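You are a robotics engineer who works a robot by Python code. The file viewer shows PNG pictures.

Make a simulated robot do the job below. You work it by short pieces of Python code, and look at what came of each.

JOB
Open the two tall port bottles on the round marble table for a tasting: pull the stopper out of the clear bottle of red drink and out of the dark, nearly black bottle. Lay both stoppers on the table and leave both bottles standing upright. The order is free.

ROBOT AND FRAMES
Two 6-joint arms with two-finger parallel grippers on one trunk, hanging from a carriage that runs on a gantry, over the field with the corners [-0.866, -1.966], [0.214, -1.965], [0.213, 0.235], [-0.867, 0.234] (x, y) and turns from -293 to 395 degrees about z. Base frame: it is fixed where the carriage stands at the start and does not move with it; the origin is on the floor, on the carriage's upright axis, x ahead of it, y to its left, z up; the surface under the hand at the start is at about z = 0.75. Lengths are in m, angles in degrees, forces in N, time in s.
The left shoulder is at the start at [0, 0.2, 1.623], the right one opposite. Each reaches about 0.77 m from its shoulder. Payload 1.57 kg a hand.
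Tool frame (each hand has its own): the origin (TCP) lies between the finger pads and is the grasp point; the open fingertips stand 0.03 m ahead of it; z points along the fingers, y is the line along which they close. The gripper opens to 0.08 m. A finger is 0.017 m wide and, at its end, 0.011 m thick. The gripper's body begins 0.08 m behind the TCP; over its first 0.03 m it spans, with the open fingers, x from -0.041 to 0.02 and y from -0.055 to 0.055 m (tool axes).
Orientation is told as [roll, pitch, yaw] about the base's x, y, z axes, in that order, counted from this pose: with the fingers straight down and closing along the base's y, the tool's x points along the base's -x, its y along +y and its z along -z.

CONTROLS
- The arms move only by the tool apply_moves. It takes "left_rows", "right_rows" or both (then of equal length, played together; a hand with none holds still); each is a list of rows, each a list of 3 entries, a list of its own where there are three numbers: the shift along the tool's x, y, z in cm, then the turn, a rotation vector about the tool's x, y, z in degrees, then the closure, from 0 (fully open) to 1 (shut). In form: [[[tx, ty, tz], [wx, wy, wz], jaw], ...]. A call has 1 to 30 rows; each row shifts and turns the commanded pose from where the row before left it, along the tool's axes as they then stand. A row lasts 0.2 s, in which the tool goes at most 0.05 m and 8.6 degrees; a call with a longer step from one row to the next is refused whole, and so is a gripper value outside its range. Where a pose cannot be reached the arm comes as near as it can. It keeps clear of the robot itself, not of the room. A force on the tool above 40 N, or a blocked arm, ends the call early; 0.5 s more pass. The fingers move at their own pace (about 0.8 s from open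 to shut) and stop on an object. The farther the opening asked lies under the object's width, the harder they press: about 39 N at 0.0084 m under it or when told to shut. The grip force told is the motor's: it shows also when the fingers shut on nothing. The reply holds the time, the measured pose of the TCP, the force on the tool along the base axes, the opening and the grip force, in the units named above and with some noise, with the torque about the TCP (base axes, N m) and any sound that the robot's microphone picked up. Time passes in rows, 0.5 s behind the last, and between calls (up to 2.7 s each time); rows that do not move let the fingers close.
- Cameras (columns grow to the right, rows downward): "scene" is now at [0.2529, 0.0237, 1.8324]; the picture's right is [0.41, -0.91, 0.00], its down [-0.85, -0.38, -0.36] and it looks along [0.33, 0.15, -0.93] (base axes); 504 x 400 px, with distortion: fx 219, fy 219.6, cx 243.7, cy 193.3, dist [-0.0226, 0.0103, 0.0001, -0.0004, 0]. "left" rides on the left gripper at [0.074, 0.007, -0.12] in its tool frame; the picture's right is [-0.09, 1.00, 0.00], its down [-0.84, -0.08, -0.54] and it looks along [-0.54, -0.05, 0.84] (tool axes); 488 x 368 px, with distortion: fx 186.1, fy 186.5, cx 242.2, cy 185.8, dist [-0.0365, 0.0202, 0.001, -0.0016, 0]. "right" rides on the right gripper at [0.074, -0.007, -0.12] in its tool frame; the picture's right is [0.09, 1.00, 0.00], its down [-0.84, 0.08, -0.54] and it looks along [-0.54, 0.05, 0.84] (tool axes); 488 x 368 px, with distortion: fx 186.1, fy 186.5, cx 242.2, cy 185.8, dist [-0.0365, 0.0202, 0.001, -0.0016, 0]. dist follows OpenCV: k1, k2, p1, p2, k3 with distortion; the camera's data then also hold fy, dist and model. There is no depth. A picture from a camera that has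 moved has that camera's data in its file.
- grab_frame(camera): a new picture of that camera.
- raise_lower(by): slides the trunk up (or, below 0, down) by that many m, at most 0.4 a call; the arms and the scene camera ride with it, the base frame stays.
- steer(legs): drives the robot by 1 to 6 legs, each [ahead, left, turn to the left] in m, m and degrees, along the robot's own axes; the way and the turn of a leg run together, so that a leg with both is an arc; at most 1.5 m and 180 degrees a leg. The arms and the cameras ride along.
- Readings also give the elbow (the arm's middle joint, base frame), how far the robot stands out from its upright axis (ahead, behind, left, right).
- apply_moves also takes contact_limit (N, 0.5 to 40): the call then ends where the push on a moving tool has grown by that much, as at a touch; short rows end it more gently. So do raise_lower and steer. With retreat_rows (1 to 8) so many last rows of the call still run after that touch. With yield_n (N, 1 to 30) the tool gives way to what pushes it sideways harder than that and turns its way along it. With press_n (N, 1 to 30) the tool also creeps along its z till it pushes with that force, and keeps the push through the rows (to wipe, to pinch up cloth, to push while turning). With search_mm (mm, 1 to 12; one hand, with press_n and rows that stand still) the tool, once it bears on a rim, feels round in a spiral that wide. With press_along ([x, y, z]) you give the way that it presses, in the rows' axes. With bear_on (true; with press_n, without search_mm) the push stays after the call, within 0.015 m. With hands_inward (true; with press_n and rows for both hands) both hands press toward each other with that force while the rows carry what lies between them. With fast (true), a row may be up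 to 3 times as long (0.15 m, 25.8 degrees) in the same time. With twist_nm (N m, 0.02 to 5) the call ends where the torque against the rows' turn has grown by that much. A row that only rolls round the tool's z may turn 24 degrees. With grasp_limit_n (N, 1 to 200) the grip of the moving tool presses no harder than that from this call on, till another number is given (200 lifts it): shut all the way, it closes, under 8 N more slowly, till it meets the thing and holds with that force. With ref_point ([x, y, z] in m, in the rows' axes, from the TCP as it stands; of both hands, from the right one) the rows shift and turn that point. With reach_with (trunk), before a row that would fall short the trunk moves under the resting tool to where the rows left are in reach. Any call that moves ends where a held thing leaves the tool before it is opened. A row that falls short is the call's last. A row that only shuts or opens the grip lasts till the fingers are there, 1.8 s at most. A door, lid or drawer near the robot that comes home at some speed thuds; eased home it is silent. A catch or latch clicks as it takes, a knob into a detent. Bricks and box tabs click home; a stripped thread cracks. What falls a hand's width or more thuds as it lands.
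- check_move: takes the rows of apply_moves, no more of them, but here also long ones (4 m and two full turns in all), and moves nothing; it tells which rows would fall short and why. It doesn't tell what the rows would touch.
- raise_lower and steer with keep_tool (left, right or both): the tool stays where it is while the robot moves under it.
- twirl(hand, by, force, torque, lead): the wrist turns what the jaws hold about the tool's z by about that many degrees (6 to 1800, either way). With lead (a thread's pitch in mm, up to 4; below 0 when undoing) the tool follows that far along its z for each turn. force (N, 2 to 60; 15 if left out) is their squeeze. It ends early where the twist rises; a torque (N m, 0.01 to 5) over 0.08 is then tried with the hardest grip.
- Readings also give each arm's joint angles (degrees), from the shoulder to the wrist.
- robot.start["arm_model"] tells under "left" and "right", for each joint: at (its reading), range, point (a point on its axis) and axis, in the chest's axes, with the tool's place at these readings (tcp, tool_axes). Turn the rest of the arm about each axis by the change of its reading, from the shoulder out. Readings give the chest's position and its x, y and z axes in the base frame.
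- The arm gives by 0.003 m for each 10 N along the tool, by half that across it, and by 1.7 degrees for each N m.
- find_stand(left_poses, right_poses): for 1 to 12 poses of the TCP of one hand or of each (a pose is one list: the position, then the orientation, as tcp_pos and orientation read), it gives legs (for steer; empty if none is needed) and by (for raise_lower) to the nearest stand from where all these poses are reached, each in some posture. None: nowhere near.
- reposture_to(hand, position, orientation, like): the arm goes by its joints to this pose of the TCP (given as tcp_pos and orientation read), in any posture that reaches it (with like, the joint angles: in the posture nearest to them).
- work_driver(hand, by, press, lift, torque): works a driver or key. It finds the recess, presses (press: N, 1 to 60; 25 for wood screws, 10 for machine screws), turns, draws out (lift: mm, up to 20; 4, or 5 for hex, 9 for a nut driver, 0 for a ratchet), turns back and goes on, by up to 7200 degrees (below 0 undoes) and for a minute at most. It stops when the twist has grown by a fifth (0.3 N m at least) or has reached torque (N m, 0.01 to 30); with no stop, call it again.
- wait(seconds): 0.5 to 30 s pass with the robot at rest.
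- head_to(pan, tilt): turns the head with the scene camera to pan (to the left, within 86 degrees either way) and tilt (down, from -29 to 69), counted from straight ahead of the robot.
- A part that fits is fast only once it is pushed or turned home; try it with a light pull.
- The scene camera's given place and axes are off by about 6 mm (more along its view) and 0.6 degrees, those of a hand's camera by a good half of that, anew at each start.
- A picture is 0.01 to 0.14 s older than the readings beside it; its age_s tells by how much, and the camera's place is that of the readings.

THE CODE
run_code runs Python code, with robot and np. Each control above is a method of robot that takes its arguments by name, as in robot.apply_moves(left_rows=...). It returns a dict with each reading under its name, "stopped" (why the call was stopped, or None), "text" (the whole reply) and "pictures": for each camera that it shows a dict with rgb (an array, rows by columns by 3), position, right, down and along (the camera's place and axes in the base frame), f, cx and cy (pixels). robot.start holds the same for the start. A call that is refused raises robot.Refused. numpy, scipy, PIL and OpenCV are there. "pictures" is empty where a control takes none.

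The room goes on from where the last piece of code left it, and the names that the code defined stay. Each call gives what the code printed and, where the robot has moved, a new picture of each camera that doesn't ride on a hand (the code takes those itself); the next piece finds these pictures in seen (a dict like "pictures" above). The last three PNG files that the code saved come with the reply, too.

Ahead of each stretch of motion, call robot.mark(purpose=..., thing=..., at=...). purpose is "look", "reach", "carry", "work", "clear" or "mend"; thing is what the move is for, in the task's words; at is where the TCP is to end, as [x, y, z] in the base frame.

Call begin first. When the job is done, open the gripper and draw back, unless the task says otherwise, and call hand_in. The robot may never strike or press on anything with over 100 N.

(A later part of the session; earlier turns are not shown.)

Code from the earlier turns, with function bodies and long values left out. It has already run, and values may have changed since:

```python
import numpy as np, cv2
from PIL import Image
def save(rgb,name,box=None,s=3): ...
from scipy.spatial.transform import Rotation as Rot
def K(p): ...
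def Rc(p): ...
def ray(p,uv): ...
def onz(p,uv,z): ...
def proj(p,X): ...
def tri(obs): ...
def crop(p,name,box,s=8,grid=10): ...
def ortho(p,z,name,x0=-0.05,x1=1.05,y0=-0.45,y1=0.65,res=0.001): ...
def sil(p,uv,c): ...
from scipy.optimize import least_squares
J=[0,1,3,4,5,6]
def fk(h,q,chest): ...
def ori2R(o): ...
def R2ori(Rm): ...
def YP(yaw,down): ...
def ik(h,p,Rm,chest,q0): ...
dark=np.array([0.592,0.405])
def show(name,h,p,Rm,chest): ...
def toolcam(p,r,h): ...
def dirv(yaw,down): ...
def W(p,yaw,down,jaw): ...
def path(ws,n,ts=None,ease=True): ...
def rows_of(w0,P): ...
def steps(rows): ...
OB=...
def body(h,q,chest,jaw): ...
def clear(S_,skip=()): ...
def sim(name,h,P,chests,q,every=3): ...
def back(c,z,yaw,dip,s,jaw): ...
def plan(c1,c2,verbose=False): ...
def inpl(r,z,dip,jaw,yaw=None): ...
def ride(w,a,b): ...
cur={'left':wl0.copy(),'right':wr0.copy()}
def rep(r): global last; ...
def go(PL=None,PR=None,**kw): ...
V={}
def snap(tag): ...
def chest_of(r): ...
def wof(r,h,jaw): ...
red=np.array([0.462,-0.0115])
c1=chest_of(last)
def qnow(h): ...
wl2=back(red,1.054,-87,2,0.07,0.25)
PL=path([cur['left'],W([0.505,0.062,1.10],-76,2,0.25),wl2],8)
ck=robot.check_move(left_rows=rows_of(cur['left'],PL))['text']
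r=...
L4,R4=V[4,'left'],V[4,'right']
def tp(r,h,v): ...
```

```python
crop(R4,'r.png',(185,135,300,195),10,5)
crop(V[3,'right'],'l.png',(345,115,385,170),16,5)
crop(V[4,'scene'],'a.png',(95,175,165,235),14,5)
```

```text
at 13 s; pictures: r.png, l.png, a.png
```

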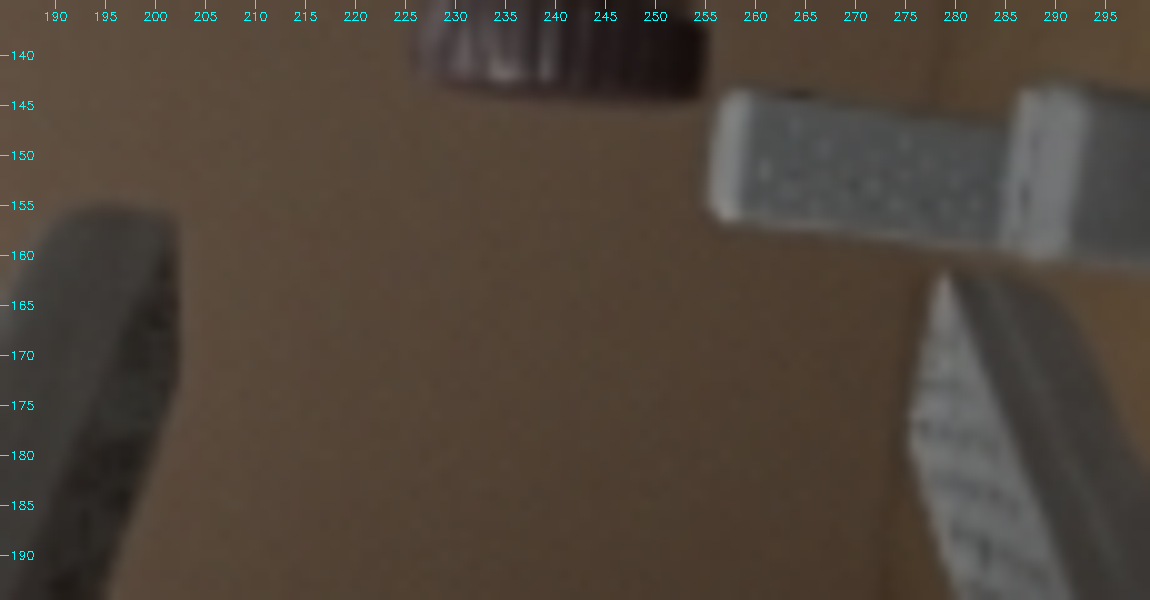

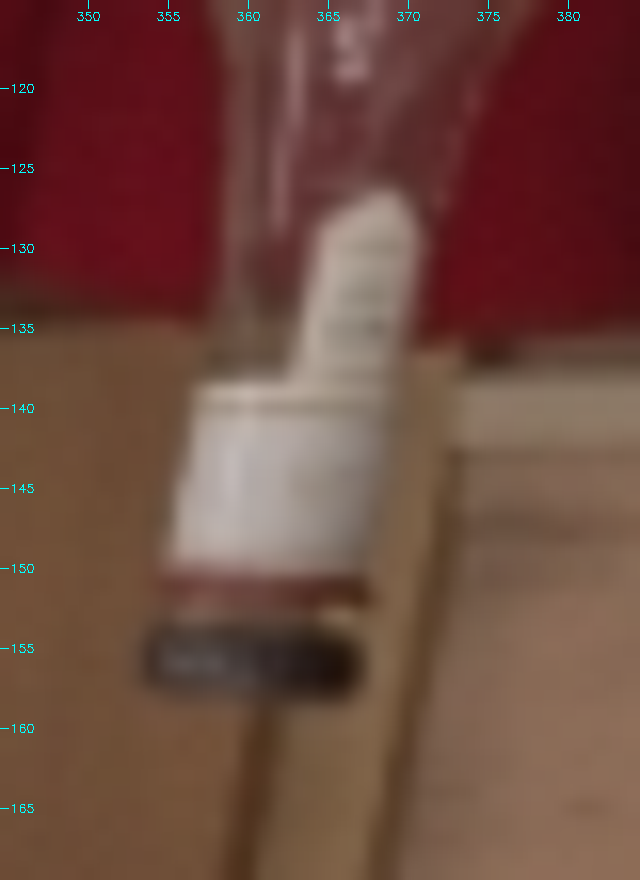

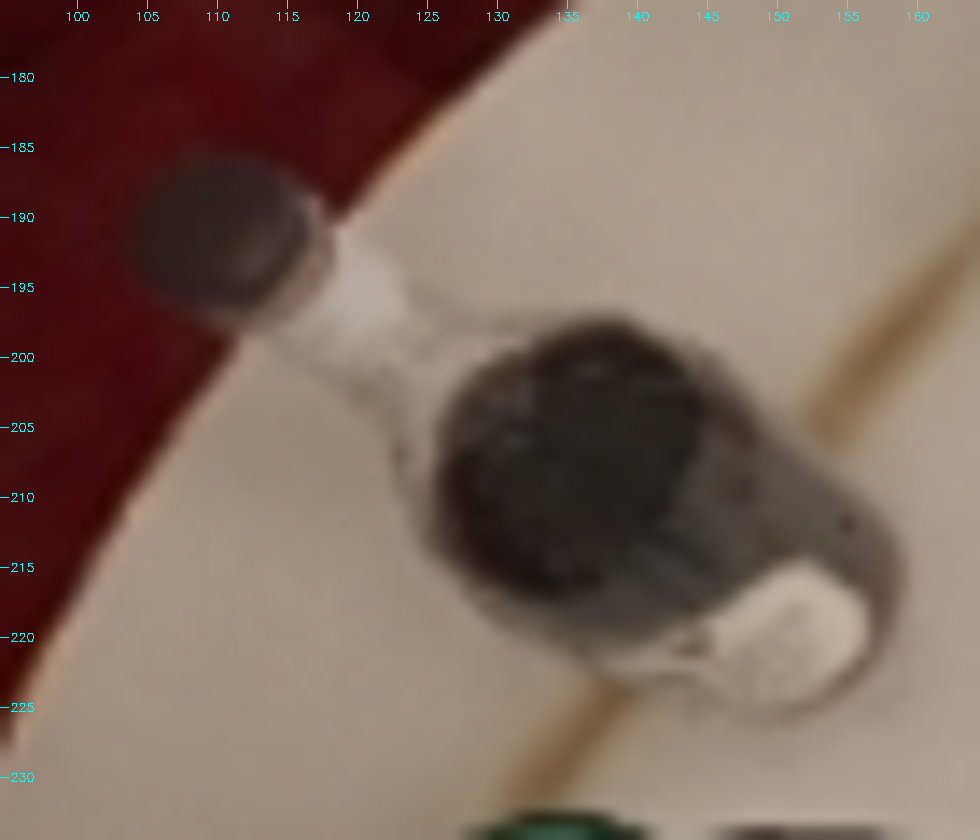

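```python
CAM=['left','right','scene']
def corr(p,x):
    q=dict(p); Rm=Rc(p); q['position']=p['position']+Rm@x[:3]; Rn=Rm@Rot.from_rotvec(x[3:6]).as_matrix()
    q['right'],q['down'],q['along']=Rn.T; return q
# observations: (view, cam, kind, data, uv, sigma)
OBS=[]
def fo(v,c,h,sx,sy,uv,off=0.0,sg=0.8): OBS.append((v,c,'fing',(h,sx,sy,off),uv,sg))
def ho(v,c,b,lev,side,uv,sg=0.7): OBS.append((v,c,'head',(b,lev,side),uv,sg))   # lev 0 bottom,1 top; side -1/0/+1 silhouette, 2 front
def po(v,c,n,uv,sg=0.8): OBS.append((v,c,'pt',n,uv,sg))
fo(4,'right','left',-1,-1,(284.7,159.6));fo(4,'right','left',1,-1,(286.5,143.3));fo(4,'right','left',-1,1,(258.3,156.7));fo(4,'right','left',1,1,(259.5,143.5))
fo(4,'right','right',1,-1,(202.2,156.2));fo(4,'right','right',-1,-1,(202.7,171.5));fo(4,'right','right',1,1,(278.8,161.8));fo(4,'right','right',-1,1,(275.3,178))
fo(4,'left','left',1,-1,(201.3,157.2));fo(4,'left','left',-1,-1,(205.2,172.5));fo(4,'left','left',1,1,(276.2,150.2));fo(4,'left','left',-1,1,(276.5,166.5))
fo(4,'left','right',1,-1,(212.3,144.3));fo(4,'left','right',-1,-1,(217.8,156.3))
fo(4,'scene','left',0,1,(237.6,234.8),0.004,0.5);fo(4,'scene','left',0,-1,(236.6,264.4),0.004,0.5);fo(4,'scene','right',0,1,(244.3,272.4),0.004,0.7);fo(4,'scene','right',0,-1,(274.5,262),0.004,0.7)
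for v,c,pts in((4,'left',[(226.8,135.5),(261,132.3),(227.8,144.5),(261.4,141.5)]),(1,'left',[(149.3,44.6),(179.7,44.2),(151.2,54.3),(181.2,52.8)]),(1,'right',[(225.7,134.0),(255,136.4),(225.6,142.3),(254.7,144.3)]),(4,'right',[(226,133.7),(255.3,136.1),(225.8,142.0),(255,144.1)])):
    for (lev,sd),uv in zip(((0,-1),(0,1),(1,-1),(1,1)),pts): ho(v,c,0,lev,sd,uv)
ho(0,'left',0,0,1,(38.5,270),1.2);ho(0,'left',0,1,1,(33,281.5),1.2)
ho(4,'scene',0,0.5,0,(251.8,247.9),0.4);ho(0,'scene',0,0.5,0,(277.8,224.5),0.4)
ho(4,'scene',1,0.5,0,(110.3,191),0.7);ho(0,'scene',1,0.5,0,(194.3,155.8),0.6)
for (lev,sd),uv in zip(((0,-1),(0,1),(1,-1),(1,1)),[(353.7,153.5),(367.3,154),(353.2,157.8),(366.8,158.2)]): ho(3,'right',1,lev,sd,uv)
ho(0,'left',1,0,1,(413,254.7),1);ho(0,'left',1,1,1,(416,261.7),1)
po(0,'scene',0,(217.7,198.3),.5);po(0,'left',0,(296.5,99.7));po(0,'right',0,(369,213.5));po(4,'right',0,(487-211.5/2+.25,367-724.5/2+.25),1.2)
po(0,'scene',1,(217.7,202.2),.5);po(0,'left',1,(293.5,91.7));po(0,'right',1,(368.8,207.7))
def fit(prt=True):
    def unpack(x): return {c:x[6*i:6*i+6] for i,c in enumerate(CAM)},x[18:21],x[21:27].reshape(2,3),x[27:29],x[29:35].reshape(2,3)
    def res(x):
        cx,fg,hd_,hs,pts=unpack(x); out=[]
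        for v,c,kind,d,uv,sg in OBS:
            p=corr(V[v,c],cx[c]); r=V[v,'r']
            if kind=='fing':
                h,sx,sy,off=d; X=tp(r,h,[sx*fg[2],sy*(r[h+'_opening']/2+fg[0]+off),fg[1]])[0]
            elif kind=='head':
                b,lev,sd=d; X=hd_[b]+[0,0,lev*hs[1]]; dv=X[:2]-p['position'][:2]; D=np.linalg.norm(dv); dv/=D
                n=np.array([-dv[1],dv[0]]); 
                if n@p['right'][:2]<0: n=-n
                if sd: X=X+np.r_[sd*n*hs[0]*np.sqrt(1-(hs[0]/D)**2)-dv*hs[0]**2/D,0]
            else: X=pts[d]
            out+=list((proj(p,X)[0]-uv)/sg)
        for c in CAM:
            k=1.0 if c=='scene' else 0.6
            out+=list(cx[c][:3]/(0.005*k))+list(cx[c][3:]/np.radians(0.5*k))
        out+=[(fg[0])/0.002,(fg[1]-0.03)/0.001,(fg[2]-0.0085)/0.0005]
        return np.array(out)
    x0=np.r_[np.zeros(18),0,0.03,0.0085,*red,1.04,*dark,1.04,0.016,0.01,0.55,0.31,0.753,0.53,0.3,0.753]
    s=least_squares(res,x0,x_scale=0.001); cov=np.linalg.inv(s.jac.T@s.jac); sd=np.sqrt(np.diag(cov))
    cx,fg,hd_,hs,pts=unpack(s.x)
    if prt:
        print('rms',np.sqrt(np.mean(s.fun**2)).round(2),'max',np.abs(s.fun).max().round(1),np.argmax(np.abs(s.fun))//2)
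        for c in CAM: print(c,(cx[c][:3]*1000).round(1),np.degrees(cx[c][3:]).round(2))
        print('finger',fg.round(4),'heads(bottom)',hd_.round(4),'+-',sd[21:27].round(4),'r,h',hs.round(4),'seeds',pts.round(4))
    return cx,hd_,hs
CX,HD,HS=fit()
```

```text
rms 0.7 max 2.8 54
left [0.9 0.4 8.5] [0.57 0.36 0.17]
right [ 1.3 -2.7  2. ] [0.17 0.12 0.31]
scene [-4.8 -0.6  5.2] [-0.25 -0.13  0.08]
finger [0.001  0.0297 0.008 ] heads(bottom) [[ 0.4667 -0.0088  1.0418]
 [ 0.5962  0.4078  1.0392]] +- [0.0004 0.0004 0.0004 0.0023 0.0023 0.0011] r,h [0.0166 0.009 ] seeds [[0.5474 0.3115 0.7515]
 [0.5272 0.3019 0.7529]]
at 13 s; pictures: none, as the robot has not moved
```

```python
red=HD[0,:2].copy(); dark=HD[1,:2].copy()
for k in('redb','redn'): OB[k]=(red[0],red[1],*OB[k][2:])
for k in('darkb','darkn'): OB[k]=(dark[0],dark[1],*OB[k][2:])
OB['water']=(0.183,-0.185,0.05,0.91)
def sync():
    for h in cur: cur[h]=wof(last,h,cur[h][5])
sync(); print(cur)
wr3=back(red,0.990,22.2,20,0.005,0.2); wl3=back(red,1.0505,-87,2,0.0185,0.25)
PR=path([cur['right'],W([0.408,-0.033,1.022],22.2,20.5,0.2),wr3],8)
PL=np.r_[[cur['left']]*3,path([cur['left'],wl3],5)]
sh=wr3.copy(); sh[5]=1
PR=np.r_[PR,[wr3,sh]]; PL=np.r_[PL,[wl3,wl3]]
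sim('grasp','left',PL,c1,qnow('left')); sim('grasp','right',PR,c1,qnow('right'))
def mutual(PL,PR,ch):
    ql,qr=qnow('left'),qnow('right'); m=(9,)
    for i,(a,b) in enumerate(zip(PL,PR)):
        ql=ik('left',a[:3],YP(a[3],a[4]),ch,ql)[0]; qr=ik('right',b[:3],YP(b[3],b[4]),ch,qr)[0]
        for c,r_,n in body('left',ql,ch,a[5]):
            for c2,r2,n2 in body('right',qr,ch,b[5]):
                d=np.linalg.norm(c-c2)-r_-r2
                if d<m[0]: m=(round(d,3),i,n,n2)
    return m
print(mutual(PL,PR,c1))
ck=robot.check_move(left_rows=rows_of(cur['left'],PL),right_rows=rows_of(cur['right'],PR))['text']; print(ck)
if 'every row' in ck:
    robot.mark(purpose='reach',thing='neck (right hand) and stopper (left hand) of the clear bottle of red drink',at=wr3[:3].round(4).tolist())
    r=go(PL,PR); snap(5)
```

```text
{'left': array([ 4.57400000e-01,  5.76000000e-02,  1.05670000e+00, -8.67019443e+01,
        2.09730945e+00,  2.50000000e-01]), 'right': array([ 0.3924    , -0.0392    ,  1.0842    , 22.20734712, 22.09996527,
        0.2       ])}
grasp      left  e0.000 dq3 end [ 16.  -4.  88. -91.  83.  84.] [('fing-redn', 0.011), ('body-cane1', 0.033), ('fore-deco', 0.04), ('cam-cane1', 0.042)]
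grasp      right e0.000 dq6 end [-30. -14.  99.  36. -20. -39.] [('fing-redn', -0.008), ('body-redn', 0.05), ('wrist-redn', 0.054), ('fing-redb', 0.056)]
(np.float64(0.017), 1, 'fing', 'fing')
every row is in reach
time_s: 16.2
left_tcp_pos: [0.4651, 0.0091, 1.051]
left_orientation: [3.2, -87.9, -90.7]
left_force: [-1.2, 0.7, 0.0]
left_mean force: [-0.25, -0.08, 0.16]
left_ft_torque: [0.0, 0.01, 0.01]
left_opening: 0.061
left_gripper_force: 0.0
left_joint angles: [15.8, -3.8, 0.0, 88.0, -91.4, 83.1, 84.2]
left_elbow: [0.2277, 0.2522, 1.117]
right_tcp_pos: [0.4607, -0.0115, 0.9928]
right_orientation: [0.1, -69.9, 22.4]
right_force: [-0.2, 0.6, 0.3]
right_mean force: [0.29, 0.15, 0.21]
right_ft_torque: [0.06, -0.01, 0.02]
right_opening: 0.0322
right_gripper_force: 39.1
right_joint angles: [-29.6, -14.0, 0.0, 99.7, 36.8, -20.0, -39.5]
right_elbow: [0.0381, -0.1297, 1.1223]
left joints allow a turn about the tool's z of: [250.0, -80.0]
right joints allow a turn about the tool's z of: [210.0, -130.0]
trunk travel left (down, up): [-0.422, 0.214]
robot x, y, heading: [0.149, 0.0623, -19.4]
stands out: [0.371, 0.098, 0.311, 0.286]
chest position: [0.1449, 0.0637, 1.4225]
chest axes: [[0.9401, -0.341, 0.0], [0.341, 0.9401, 0.0], [0.0, 0.0, 1.0]]
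head pan, tilt: [24.1, 68.8]
left err mm [-0.6 -0.6 -0.1] deg [ 0.1  -0.11 -0.5 ]
right err mm [-1.6 -0.9  1.1] deg [-0.01  0.11  0.29]
at 16 s; pictures: scene, l.png, r.png
```

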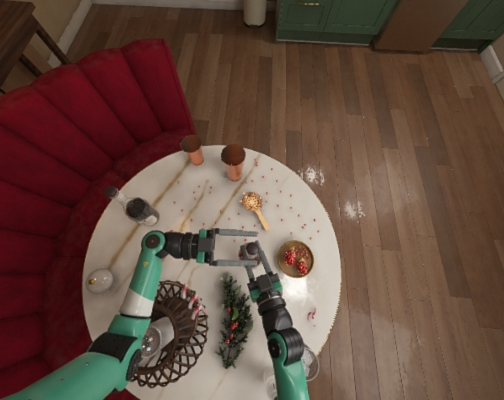

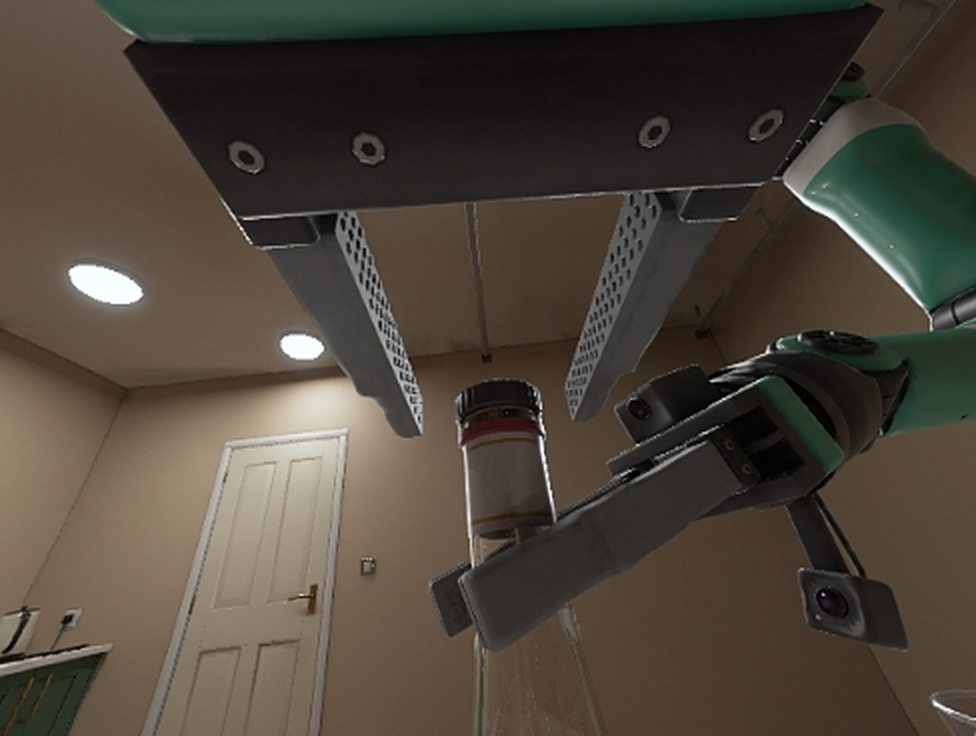

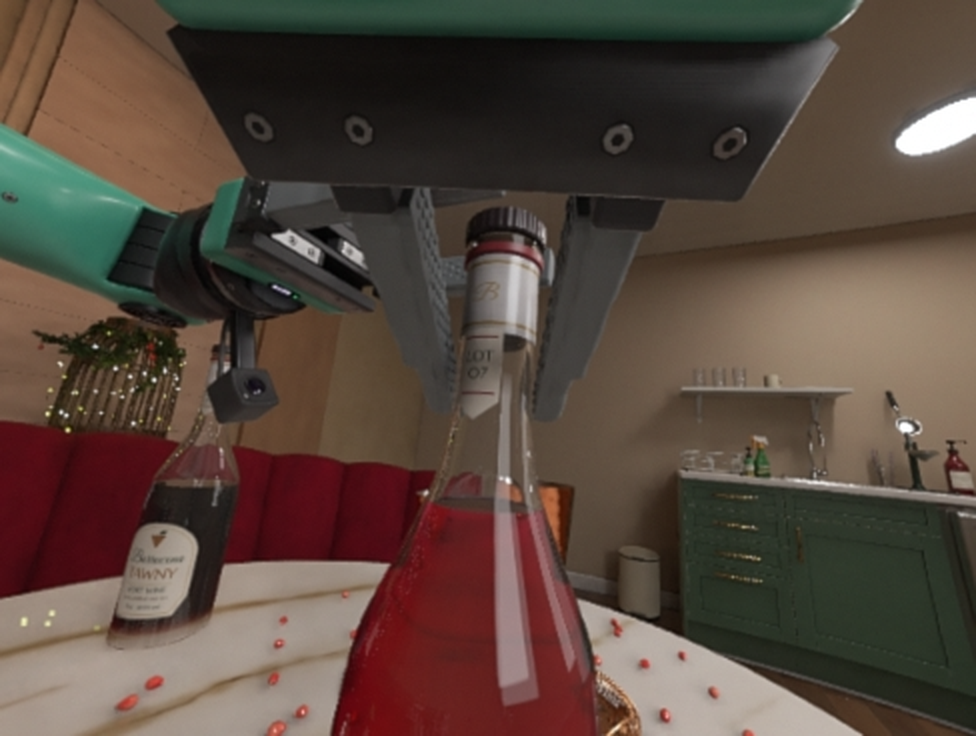

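```python
def overlay(v,c,name,box,s=10,b=0):
    p=corr(V[v,c],CX[c]); crop(V[v,c],name,box,s,5); a=np.array(Image.open(name))
    def dr(X,col,closed=True):
        uv=(proj(p,X)-box[:2]+.5)*s; cv2.polylines(a,[uv.astype(np.int32)],closed,col,1)
    t=np.linspace(0,2*np.pi,40)
    for lev in(0,1): dr(HD[b]+np.c_[HS[0]*np.cos(t),HS[0]*np.sin(t),np.full(40,lev*HS[1])],(255,255,0))
    r=V[v,'r']
    for h in('left','right'):
        for sy in(-1,1):
            y=sy*(r[h+'_opening']/2+0.001); dr(tp(r,h,[[-.008,y,0],[-.008,y,.03],[.008,y,.03],[.008,y,0]]),(0,255,0),False)
    Image.fromarray(a).save(name)
overlay(5,'left','l.png',(190,110,295,200))
overlay(5,'right','r.png',(195,200,295,285))
overlay(5,'scene','a.png',(220,220,285,285),14)
for uv in[(487-462/2,367-392/2),(487-530/2,367-400/2),(487-466/2,367-300/2),(487-538/2,367-305/2),(487-449/2,367-440/2),(487-532/2,367-445/2)]: print(sil(corr(V[5,'right'],CX['right']),uv,red))
```

```text
(np.float64(0.9816), np.float64(0.0117))
(np.float64(0.9806), np.float64(-0.0143))
(np.float64(1.0186), np.float64(0.0138))
(np.float64(1.0187), np.float64(-0.0153))
(np.float64(0.9634), np.float64(0.0148))
(np.float64(0.9641), np.float64(-0.016))
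at 16 s; pictures: l.png, r.png, a.png
```

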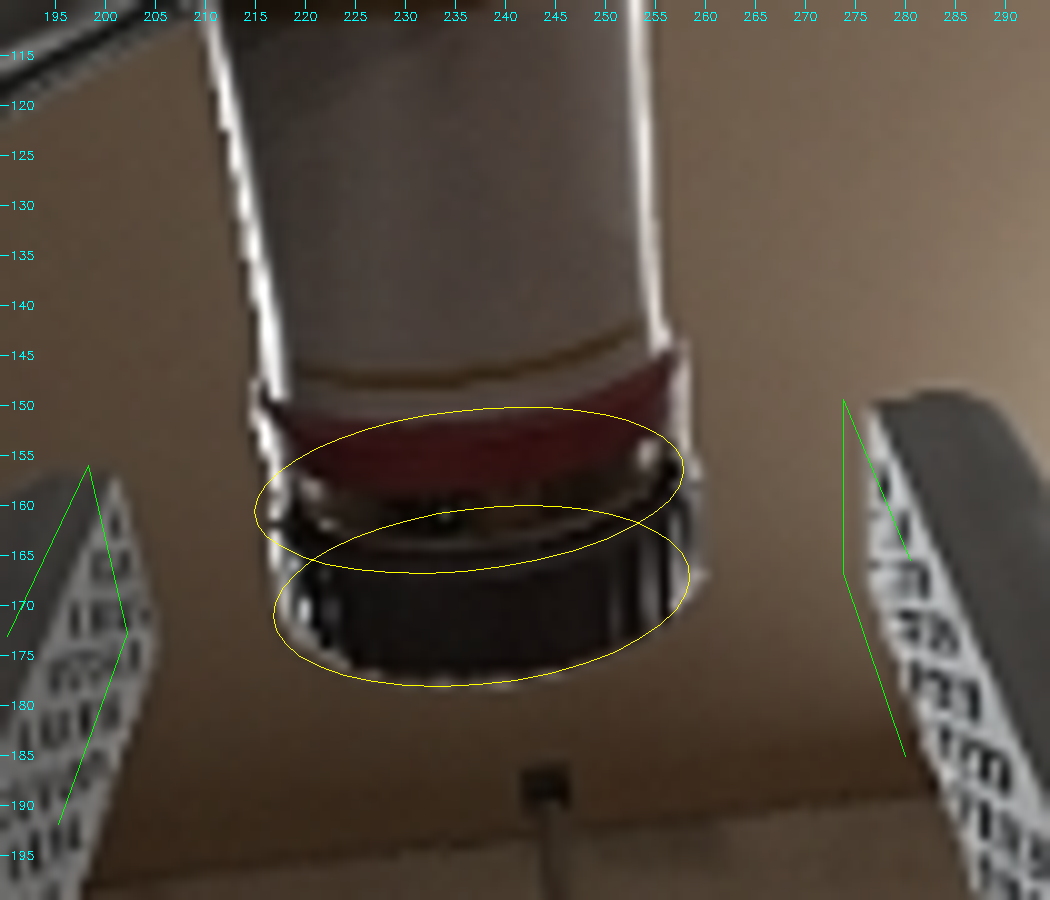

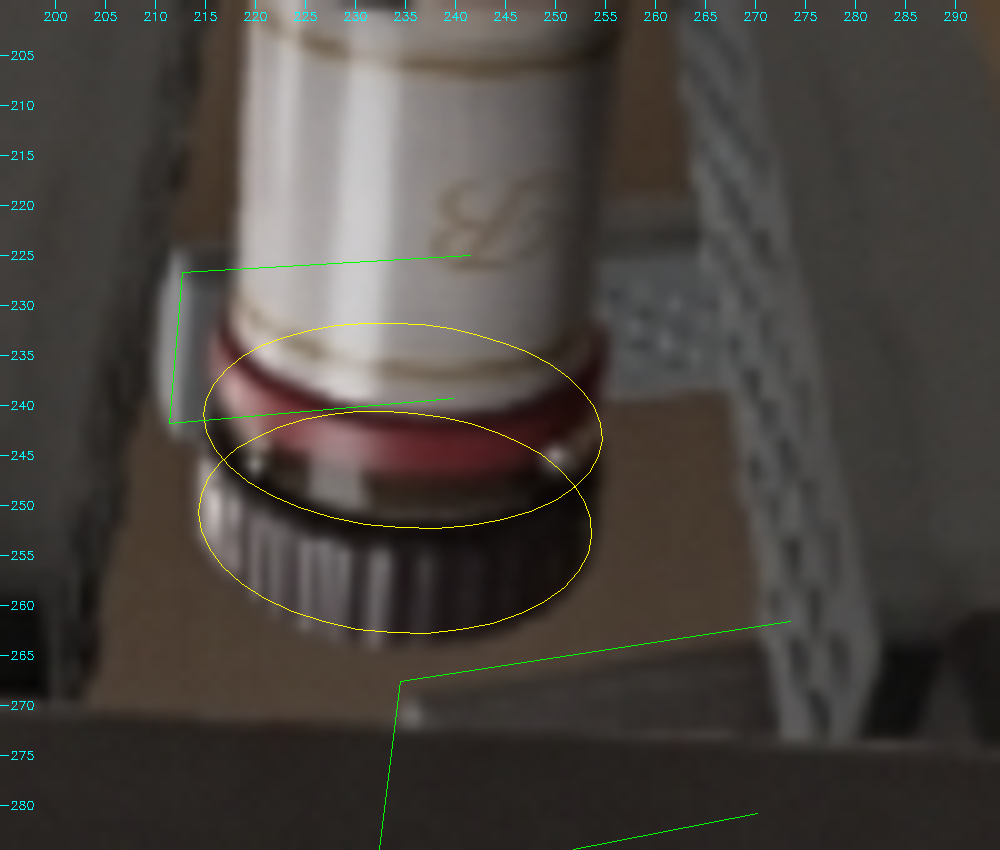

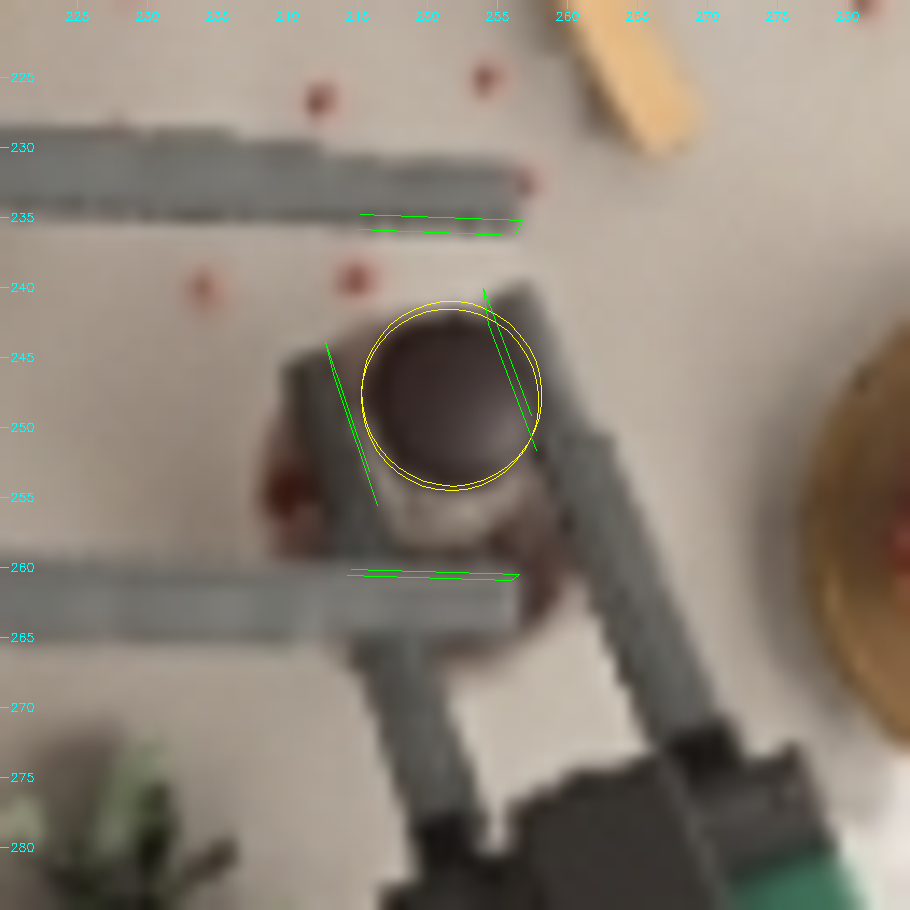

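```python
w=cur['left'].copy(); w[2]+=0.0012; w[0]-=0.0005
w1=w.copy(); w1[5]=1
P=[w,w1]; z=0
for d in(2,3,4,4,4,5,6,7,6,4):
    z+=d/1000; x=w1.copy(); x[2]+=z; P.append(x)
robot.mark(purpose='work',thing='stopper of the clear bottle of red drink',at=P[-1][:3].round(4).tolist())
r=go(np.array(P)); snap(6)
```

```text
time_s: 19.4
left_tcp_pos: [0.4659, 0.0085, 1.0978]
left_orientation: [4.1, -88.1, -91.4]
left_force: [0.6, -1.1, -0.3]
left_ft_torque: [0.03, -0.02, -0.01]
left_opening: 0.0311
left_gripper_force: 38.6
left_joint angles: [15.8, -5.3, 0.0, 100.4, -92.4, 83.3, 95.2]
left_elbow: [0.2204, 0.2517, 1.1169]
right_tcp_pos: [0.4607, -0.0115, 0.9928]
right_orientation: [0.1, -70.0, 22.4]
right_force: [-0.5, 1.0, -0.2]
right_ft_torque: [-0.02, -0.03, -0.01]
right_opening: 0.0322
right_gripper_force: 38.5
right_joint angles: [-29.6, -14.0, 0.0, 99.7, 36.8, -19.9, -39.6]
right_elbow: [0.0381, -0.1297, 1.1223]
left joints allow a turn about the tool's z of: [260.0, -70.0]
trunk travel left (down, up): [-0.422, 0.214]
robot x, y, heading: [0.149, 0.0623, -19.4]
stands out: [0.364, 0.098, 0.312, 0.286]
chest position: [0.1449, 0.0637, 1.4225]
chest axes: [[0.9401, -0.341, 0.0], [0.341, 0.9401, 0.0], [0.0, 0.0, 1.0]]
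head pan, tilt: [24.1, 68.8]
heard: pop
left err mm [ 0.7 -1.2  0.5] deg [-0.1  -0.14 -0.3 ]
right err mm [-1.6 -0.9  1.1] deg [0.03 0.01 0.29]
at 19 s; pictures: scene, l.png, r.png
```

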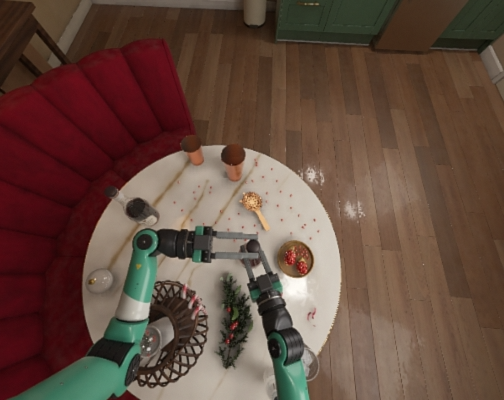

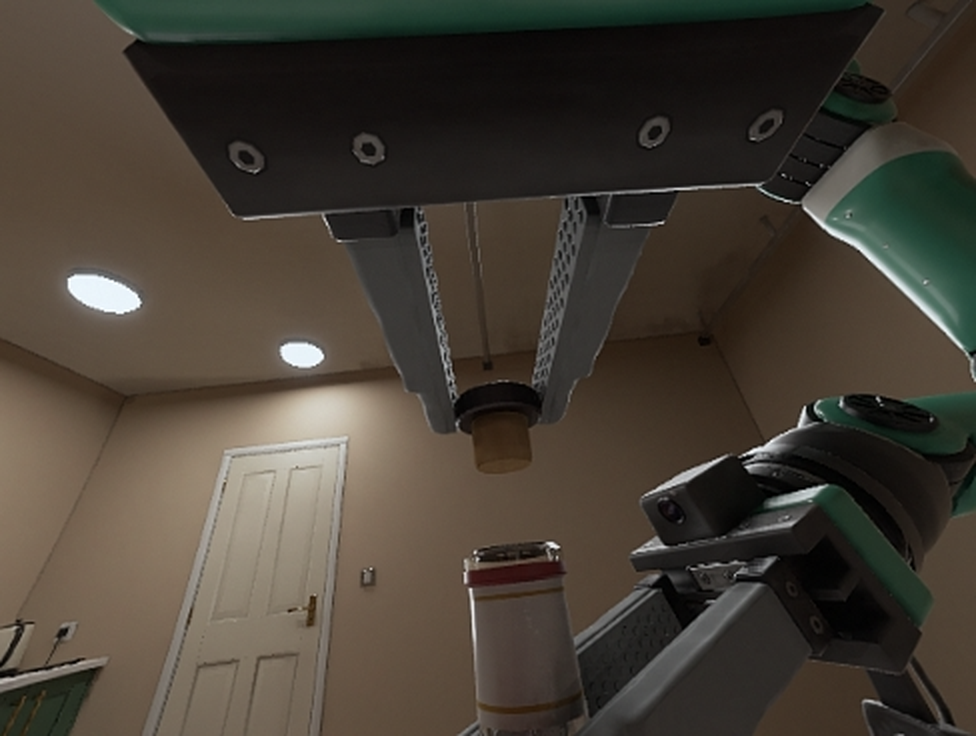

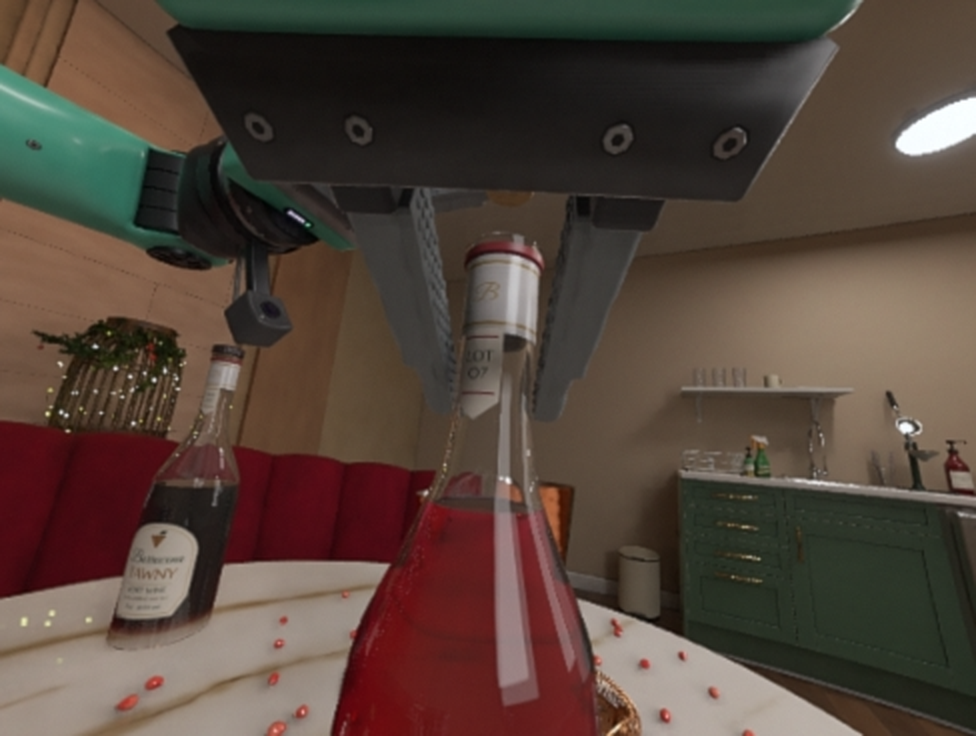

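```python
L6=corr(V[6,'left'],CX['left'])
for uv in[(487-475/2,367-464/2),(487-531/2,367-461/2),(487-472/2,367-425/2)]: print(sil(L6,uv,red+[0.0005,-0.0005]))
sync(); cur['left'][5]=1; cur['right'][5]=1
wl5=W([0.487,0.135,0.7925],-95,73,1)
PL=path([cur['left'],W([0.472,0.075,1.075],-89,14,1),W([0.485,0.125,0.92],-94,50,1),wl5],15)
o=cur['right'].copy(); o[5]=0.2
wr6=W([0.432,-0.023,1.11],22.3,20,0.2)
PR=np.r_[[o]*6,path([o,wr6],7),[wr6]*2]
print(steps(rows_of(cur['left'],PL)),steps(rows_of(cur['right'],PR)))
ql=sim('lay','left',PL,c1,qnow('left')); print(sim.Q.round(0)[-3:]); qr=sim('up','right',PR,c1,qnow('right')); print(mutual(PL,PR,c1))
ck=robot.check_move(left_rows=rows_of(cur['left'],PL),right_rows=rows_of(cur['right'],PR))['text']; print(ck)
```

```text
(np.float64(1.07), np.float64(0.0084))
(np.float64(1.0688), np.float64(-0.0118))
(np.float64(1.085), np.float64(0.0085))
(np.float64(2.93), np.float64(5.45)) (np.float64(2.12), np.float64(0.03))
lay        left  e0.000 dq8 end [  10.    9.   59. -162.   67.   88.] [('fing-redn', 0.022), ('fore-cane1', 0.03), ('body-cane1', 0.035), ('fore-ring', 0.036)]
[[  14.    5.   72. -155.   78.   85.]
 [  11.    7.   64. -160.   71.   87.]
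 [  10.    9.   59. -162.   67.   88.]]
up         right e0.000 dq6 end [-27. -19. 132.  20. -45. -19.] [('fing-redn', 0.014), ('body-redn', 0.052), ('wrist-redn', 0.056), ('fing-redb', 0.057)]
(np.float64(0.039), 5, 'fing', 'fing')
every row is in reach
at 19 s; pictures: scene
```

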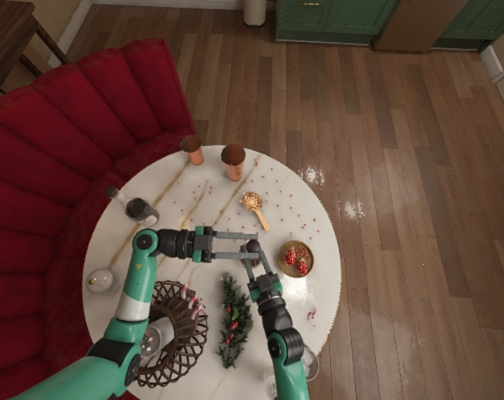

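```python
wl5=W([0.487,0.135,0.7925],-95,70,1)
PL=path([cur['left'],W([0.472,0.075,1.075],-89,14,1),W([0.485,0.125,0.92],-94,49,1),wl5],13)
PR=np.r_[[o]*6,path([o,wr6],7)]
print(steps(rows_of(cur['left'],PL)),steps(rows_of(cur['right'],PR)))
robot.mark(purpose='carry',thing='stopper of the clear bottle of red drink',at=[0.487,0.135,0.786])
r=go(PL,PR)
if r['stopped'] is None:
    P=[]
    for i in range(1,8):
        x=cur['left'].copy(); x[2]-=0.0015*i; P.append(x)
    r=go(np.array(P),contact_limit=2.5)
snap(7)
```

```text
(np.float64(3.33), np.float64(6.37)) (np.float64(2.12), np.float64(0.03))
time_s: 22.6
left_tcp_pos: [0.4863, 0.1362, 0.7925]
left_orientation: [0.1, -19.9, -94.9]
left_force: [-0.7, -0.5, -0.3]
left_ft_torque: [-0.03, -0.02, -0.02]
left_opening: 0.0313
left_gripper_force: 39.6
left_joint angles: [12.0, 8.9, 0.0, 57.6, -158.3, 66.8, 84.3]
left_elbow: [0.2946, 0.2442, 1.1292]
right_tcp_pos: [0.4329, -0.0234, 1.1094]
right_orientation: [0.1, -69.9, 22.4]
right_force: [-0.1, -0.3, 0.1]
right_ft_torque: [-0.01, -0.02, -0.03]
right_opening: 0.0643
right_gripper_force: 0.1
right_joint angles: [-27.2, -19.2, 0.0, 132.1, 20.0, -45.4, -19.6]
right_elbow: [0.0115, -0.1352, 1.1267]
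left joints allow a turn about the tool's z of: [250.0, -80.0]
right joints allow a turn about the tool's z of: [190.0, -150.0]
trunk travel left (down, up): [-0.422, 0.214]
robot x, y, heading: [0.149, 0.0623, -19.4]
stands out: [0.352, 0.131, 0.32, 0.294]
chest position: [0.1449, 0.0637, 1.4225]
chest axes: [[0.9401, -0.341, 0.0], [0.341, 0.9401, 0.0], [0.0, 0.0, 1.0]]
head pan, tilt: [24.1, 68.8]
left err mm [-0.7  1.2 -0. ] deg [ 0.09 -0.1   0.13]
right err mm [ 0.9 -0.4 -0.6] deg [-0.01  0.11  0.19]
time_s: 24.4
left_tcp_pos: [0.4866, 0.1369, 0.7868]
left_orientation: [0.0, -19.9, -94.8]
left_force: [-0.8, -0.1, 0.9]
left_ft_torque: [0.04, -0.01, -0.01]
left_opening: 0.0313
left_gripper_force: 39.2
left_joint angles: [12.0, 9.7, 0.0, 54.7, -158.0, 65.0, 83.5]
left_elbow: [0.2951, 0.2436, 1.1298]
right_tcp_pos: [0.4331, -0.0234, 1.1092]
right_orientation: [0.1, -69.9, 22.4]
right_force: [-0.6, -0.2, -0.5]
right_ft_torque: [0.01, 0.0, 0.01]
right_opening: 0.0643
right_gripper_force: 0.2
right_joint angles: [-27.2, -19.2, 0.0, 132.0, 20.0, -45.4, -19.6]
right_elbow: [0.0115, -0.1352, 1.1267]
left joints allow a turn about the tool's z of: [250.0, -90.0]
trunk travel left (down, up): [-0.422, 0.214]
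robot x, y, heading: [0.149, 0.0623, -19.4]
stands out: [0.353, 0.131, 0.32, 0.294]
chest position: [0.145, 0.0637, 1.4225]
chest axes: [[0.9401, -0.341, 0.0], [0.341, 0.9401, 0.0], [0.0, 0.0, 1.0]]
head pan, tilt: [24.1, 68.8]
stopped in row 6 (left hand): the force on the tool changed by as much as was asked; the commanded pose now lies on the row's line, as far along as the tool got
left err mm [-0.4  1.9  4.8] deg [ 0.1  -0.01  0.2 ]
right err mm [ 1.1 -0.4 -0.8] deg [-0.01  0.11  0.19]
at 24 s; pictures: scene, l.png, r.png
```

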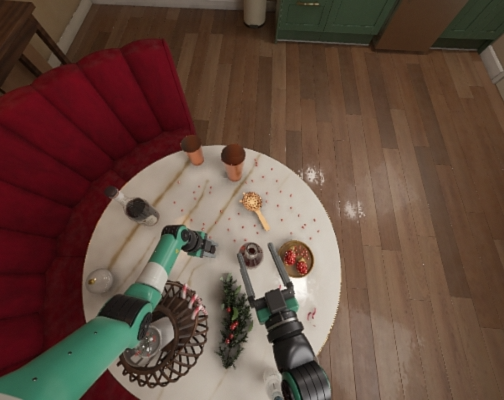

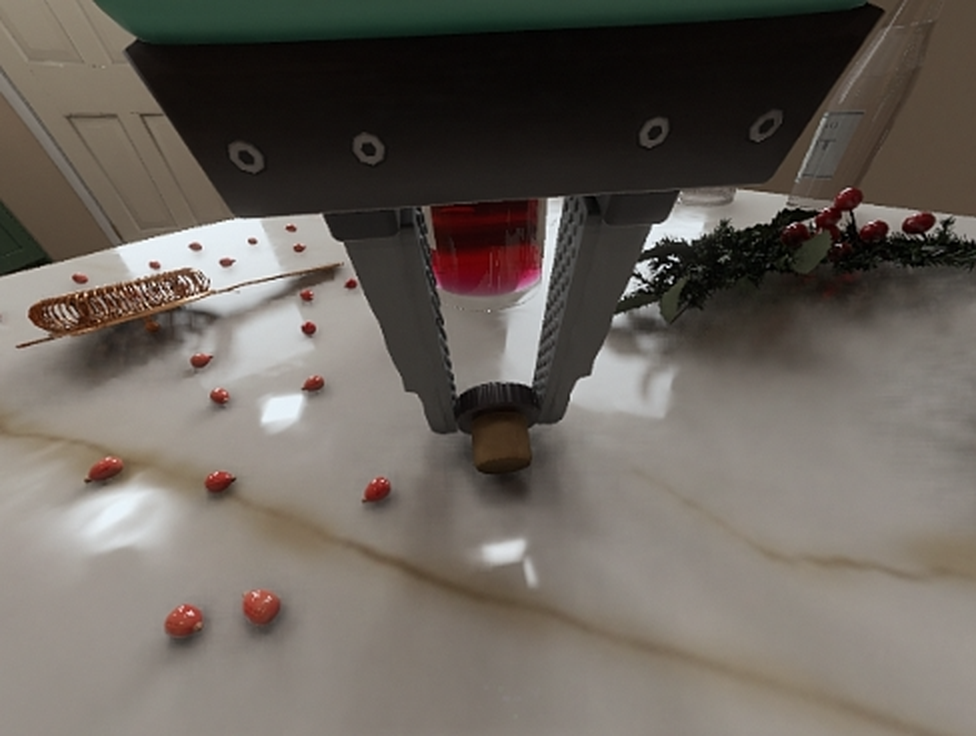

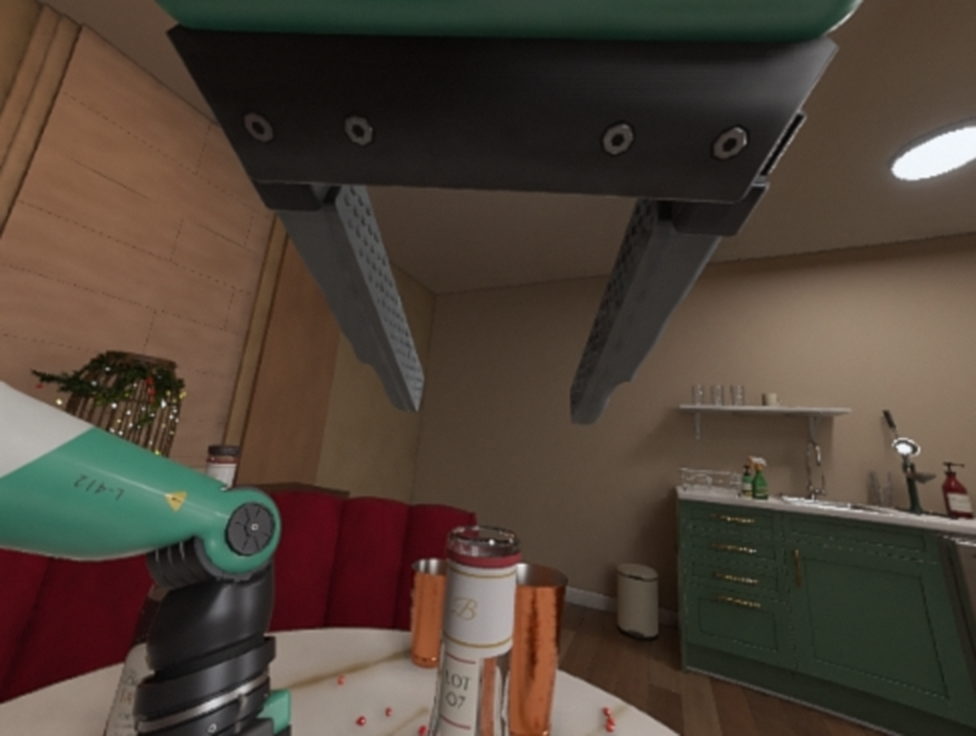

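```python
sync(); cur['left'][5]=1
o=cur['left'].copy(); o[5]=0.25
wl6=W([0.50,0.12,1.075],-78,2,0.25)
PL=np.r_[[o],path([o,W([0.487,0.142,0.88],-93,55,0.25),wl6],12)]
print(steps(rows_of(cur['left'],PL)))
ql=sim('up','left',PL,c1,qnow('left')); qr=qnow('right')
c2=[0.195,0.195,1.4225,14]
ch=np.linspace(c1,c2,12); A=[ride(wl6,c1,c) for c in ch]; B=[ride(cur['right'],c1,c) for c in ch]
ql=sim('ride','left',A,ch,ql); qr=sim('ride','right',B,ch,qr); print(A[-1].round(3),B[-1].round(3))
wl7=back(dark,1.051,-38,2,0.065,0.25); wr7=back(dark,0.992,62,20,0.07,0.2)
ql=sim('pre','left',path([A[-1],wl7],6),c2,ql); qr=sim('pre','right',path([B[-1],wr7],6),c2,qr)
wl8=back(dark,1.051,-38,2,0.018,0.25); wr8=back(dark,0.99,62,20,0.005,0.2)
ql=sim('grasp','left',path([wl7,wl8],4),c2,ql); qr=sim('grasp','right',path([wr7,wr8],4),c2,qr)
wl9=wl8.copy(); wl9[2]+=0.045; wl9[5]=0.6
ql=sim('pull','left',path([wl8,wl9],4),c2,ql)
wl10=W([0.462,0.335,0.786],-78,70,0.6)
ql=sim('lay','left',path([wl9,W([0.505,0.42,1.075],-48,14,.6),W([0.465,0.35,0.92],-72,49,.6),wl10],14),c2,ql)
ck=robot.check_move(left_rows=rows_of(cur['left'],PL))['text']; print(ck)
if 'every row' in ck:
    robot.mark(purpose='clear',thing='stopper of the clear bottle of red drink',at=wl6[:3].tolist())
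    r=go(PL); snap(8); crop(V[8,'scene'],'a.png',(170,195,280,285),9)
```

```text
(np.float64(3.45), np.float64(7.15))
up         left  e0.000 dq10 end [ 40.  -2.  92. -92.  98.  89.] [('fore-cane1', 0.033), ('fore-ring', 0.034), ('body-cane1', 0.035), ('upper-deco', 0.044)]
ride       left  e0.000 dq0 end [ 40.  -2.  92. -92.  98.  89.] [('upper-deco', 0.044), ('fore-deco', 0.05), ('fing-darkn', 0.055), ('fore-ring', 0.067)]
ride       right e0.000 dq1 end [-27. -19. 132.  21. -46. -20.] [('fing-redn', 0.033), ('cam-cane1', 0.049), ('cam-cane2', 0.053), ('cam-cane3', 0.062)]
[  0.458   0.44    1.075 -44.056   2.      0.25 ] [ 0.483  0.284  1.109 56.438 20.1    0.2  ]
pre        left  e0.000 dq4 end [ 28.   7.  76. -91.  80.  83.] [('fing-darkn', 0.03), ('cam-orn', 0.109), ('upper-ring', 0.114), ('upper-deco', 0.121)]
pre        right e0.000 dq9 end [-22.   1.  90.  49. -33. -53.] [('fing-darkn', 0.033), ('cam-cane1', 0.039), ('fore-cane1', 0.057), ('fore-cane2', 0.059)]
grasp      left  e0.000 dq3 end [ 19.   9.  72. -89.  71.  81.] [('fing-darkn', 0.012), ('wrist-darkn', 0.075), ('body-darkn', 0.079), ('cam-darkb', 0.094)]
grasp      right e0.000 dq8 end [-27.  14.  68.  58. -24. -64.] [('fing-darkn', 0.014), ('body-darkn', 0.05), ('fore-cane1', 0.053), ('wrist-darkn', 0.054)]
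pull       left  e0.000 dq5 end [ 19.   7.  85. -93.  71.  94.] [('fing-darkn', 0.01), ('wrist-darkn', 0.075), ('body-darkn', 0.079), ('cam-darkb', 0.098)]
lay        left  e0.000 dq12 end [ -10.   15.   47. -157.   61.   87.] [('fing-darkn', 0.021), ('body-darkb', 0.035), ('cam-orn', 0.036), ('body-lant', 0.043)]
every row is in reach
time_s: 27.8
left_tcp_pos: [0.5007, 0.1196, 1.074]
left_orientation: [-2.9, -87.9, -75.2]
left_force: [0.1, -0.7, 0.0]
left_ft_torque: [0.01, 0.02, -0.03]
left_opening: 0.0603
left_gripper_force: 0.0
left_joint angles: [40.1, -2.2, 0.0, 91.7, -92.2, 98.2, 89.3]
left_elbow: [0.2347, 0.2603, 1.1184]
right_tcp_pos: [0.433, -0.0233, 1.1093]
right_orientation: [0.1, -69.9, 22.4]
right_force: [-0.2, -0.5, 0.9]
right_ft_torque: [0.0, -0.01, 0.0]
right_opening: 0.0643
right_gripper_force: 0.0
right_joint angles: [-27.2, -19.2, 0.0, 132.0, 20.0, -45.4, -19.6]
right_elbow: [0.0115, -0.1352, 1.1267]
left joints allow a turn about the tool's z of: [260.0, -80.0]
trunk travel left (down, up): [-0.422, 0.214]
robot x, y, heading: [0.149, 0.0623, -19.4]
stands out: [0.366, 0.131, 0.413, 0.294]
chest position: [0.1449, 0.0637, 1.4225]
chest axes: [[0.9401, -0.341, 0.0], [0.341, 0.9401, 0.0], [0.0, 0.0, 1.0]]
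head pan, tilt: [24.1, 68.8]
left err mm [ 0.7 -0.4 -1. ] deg [ 0.07  0.12 -0.1 ]
right err mm [-0.1  0.1  0.1] deg [0.03 0.01 0.  ]
at 28 s; pictures: scene, l.png, r.png, a.png
```

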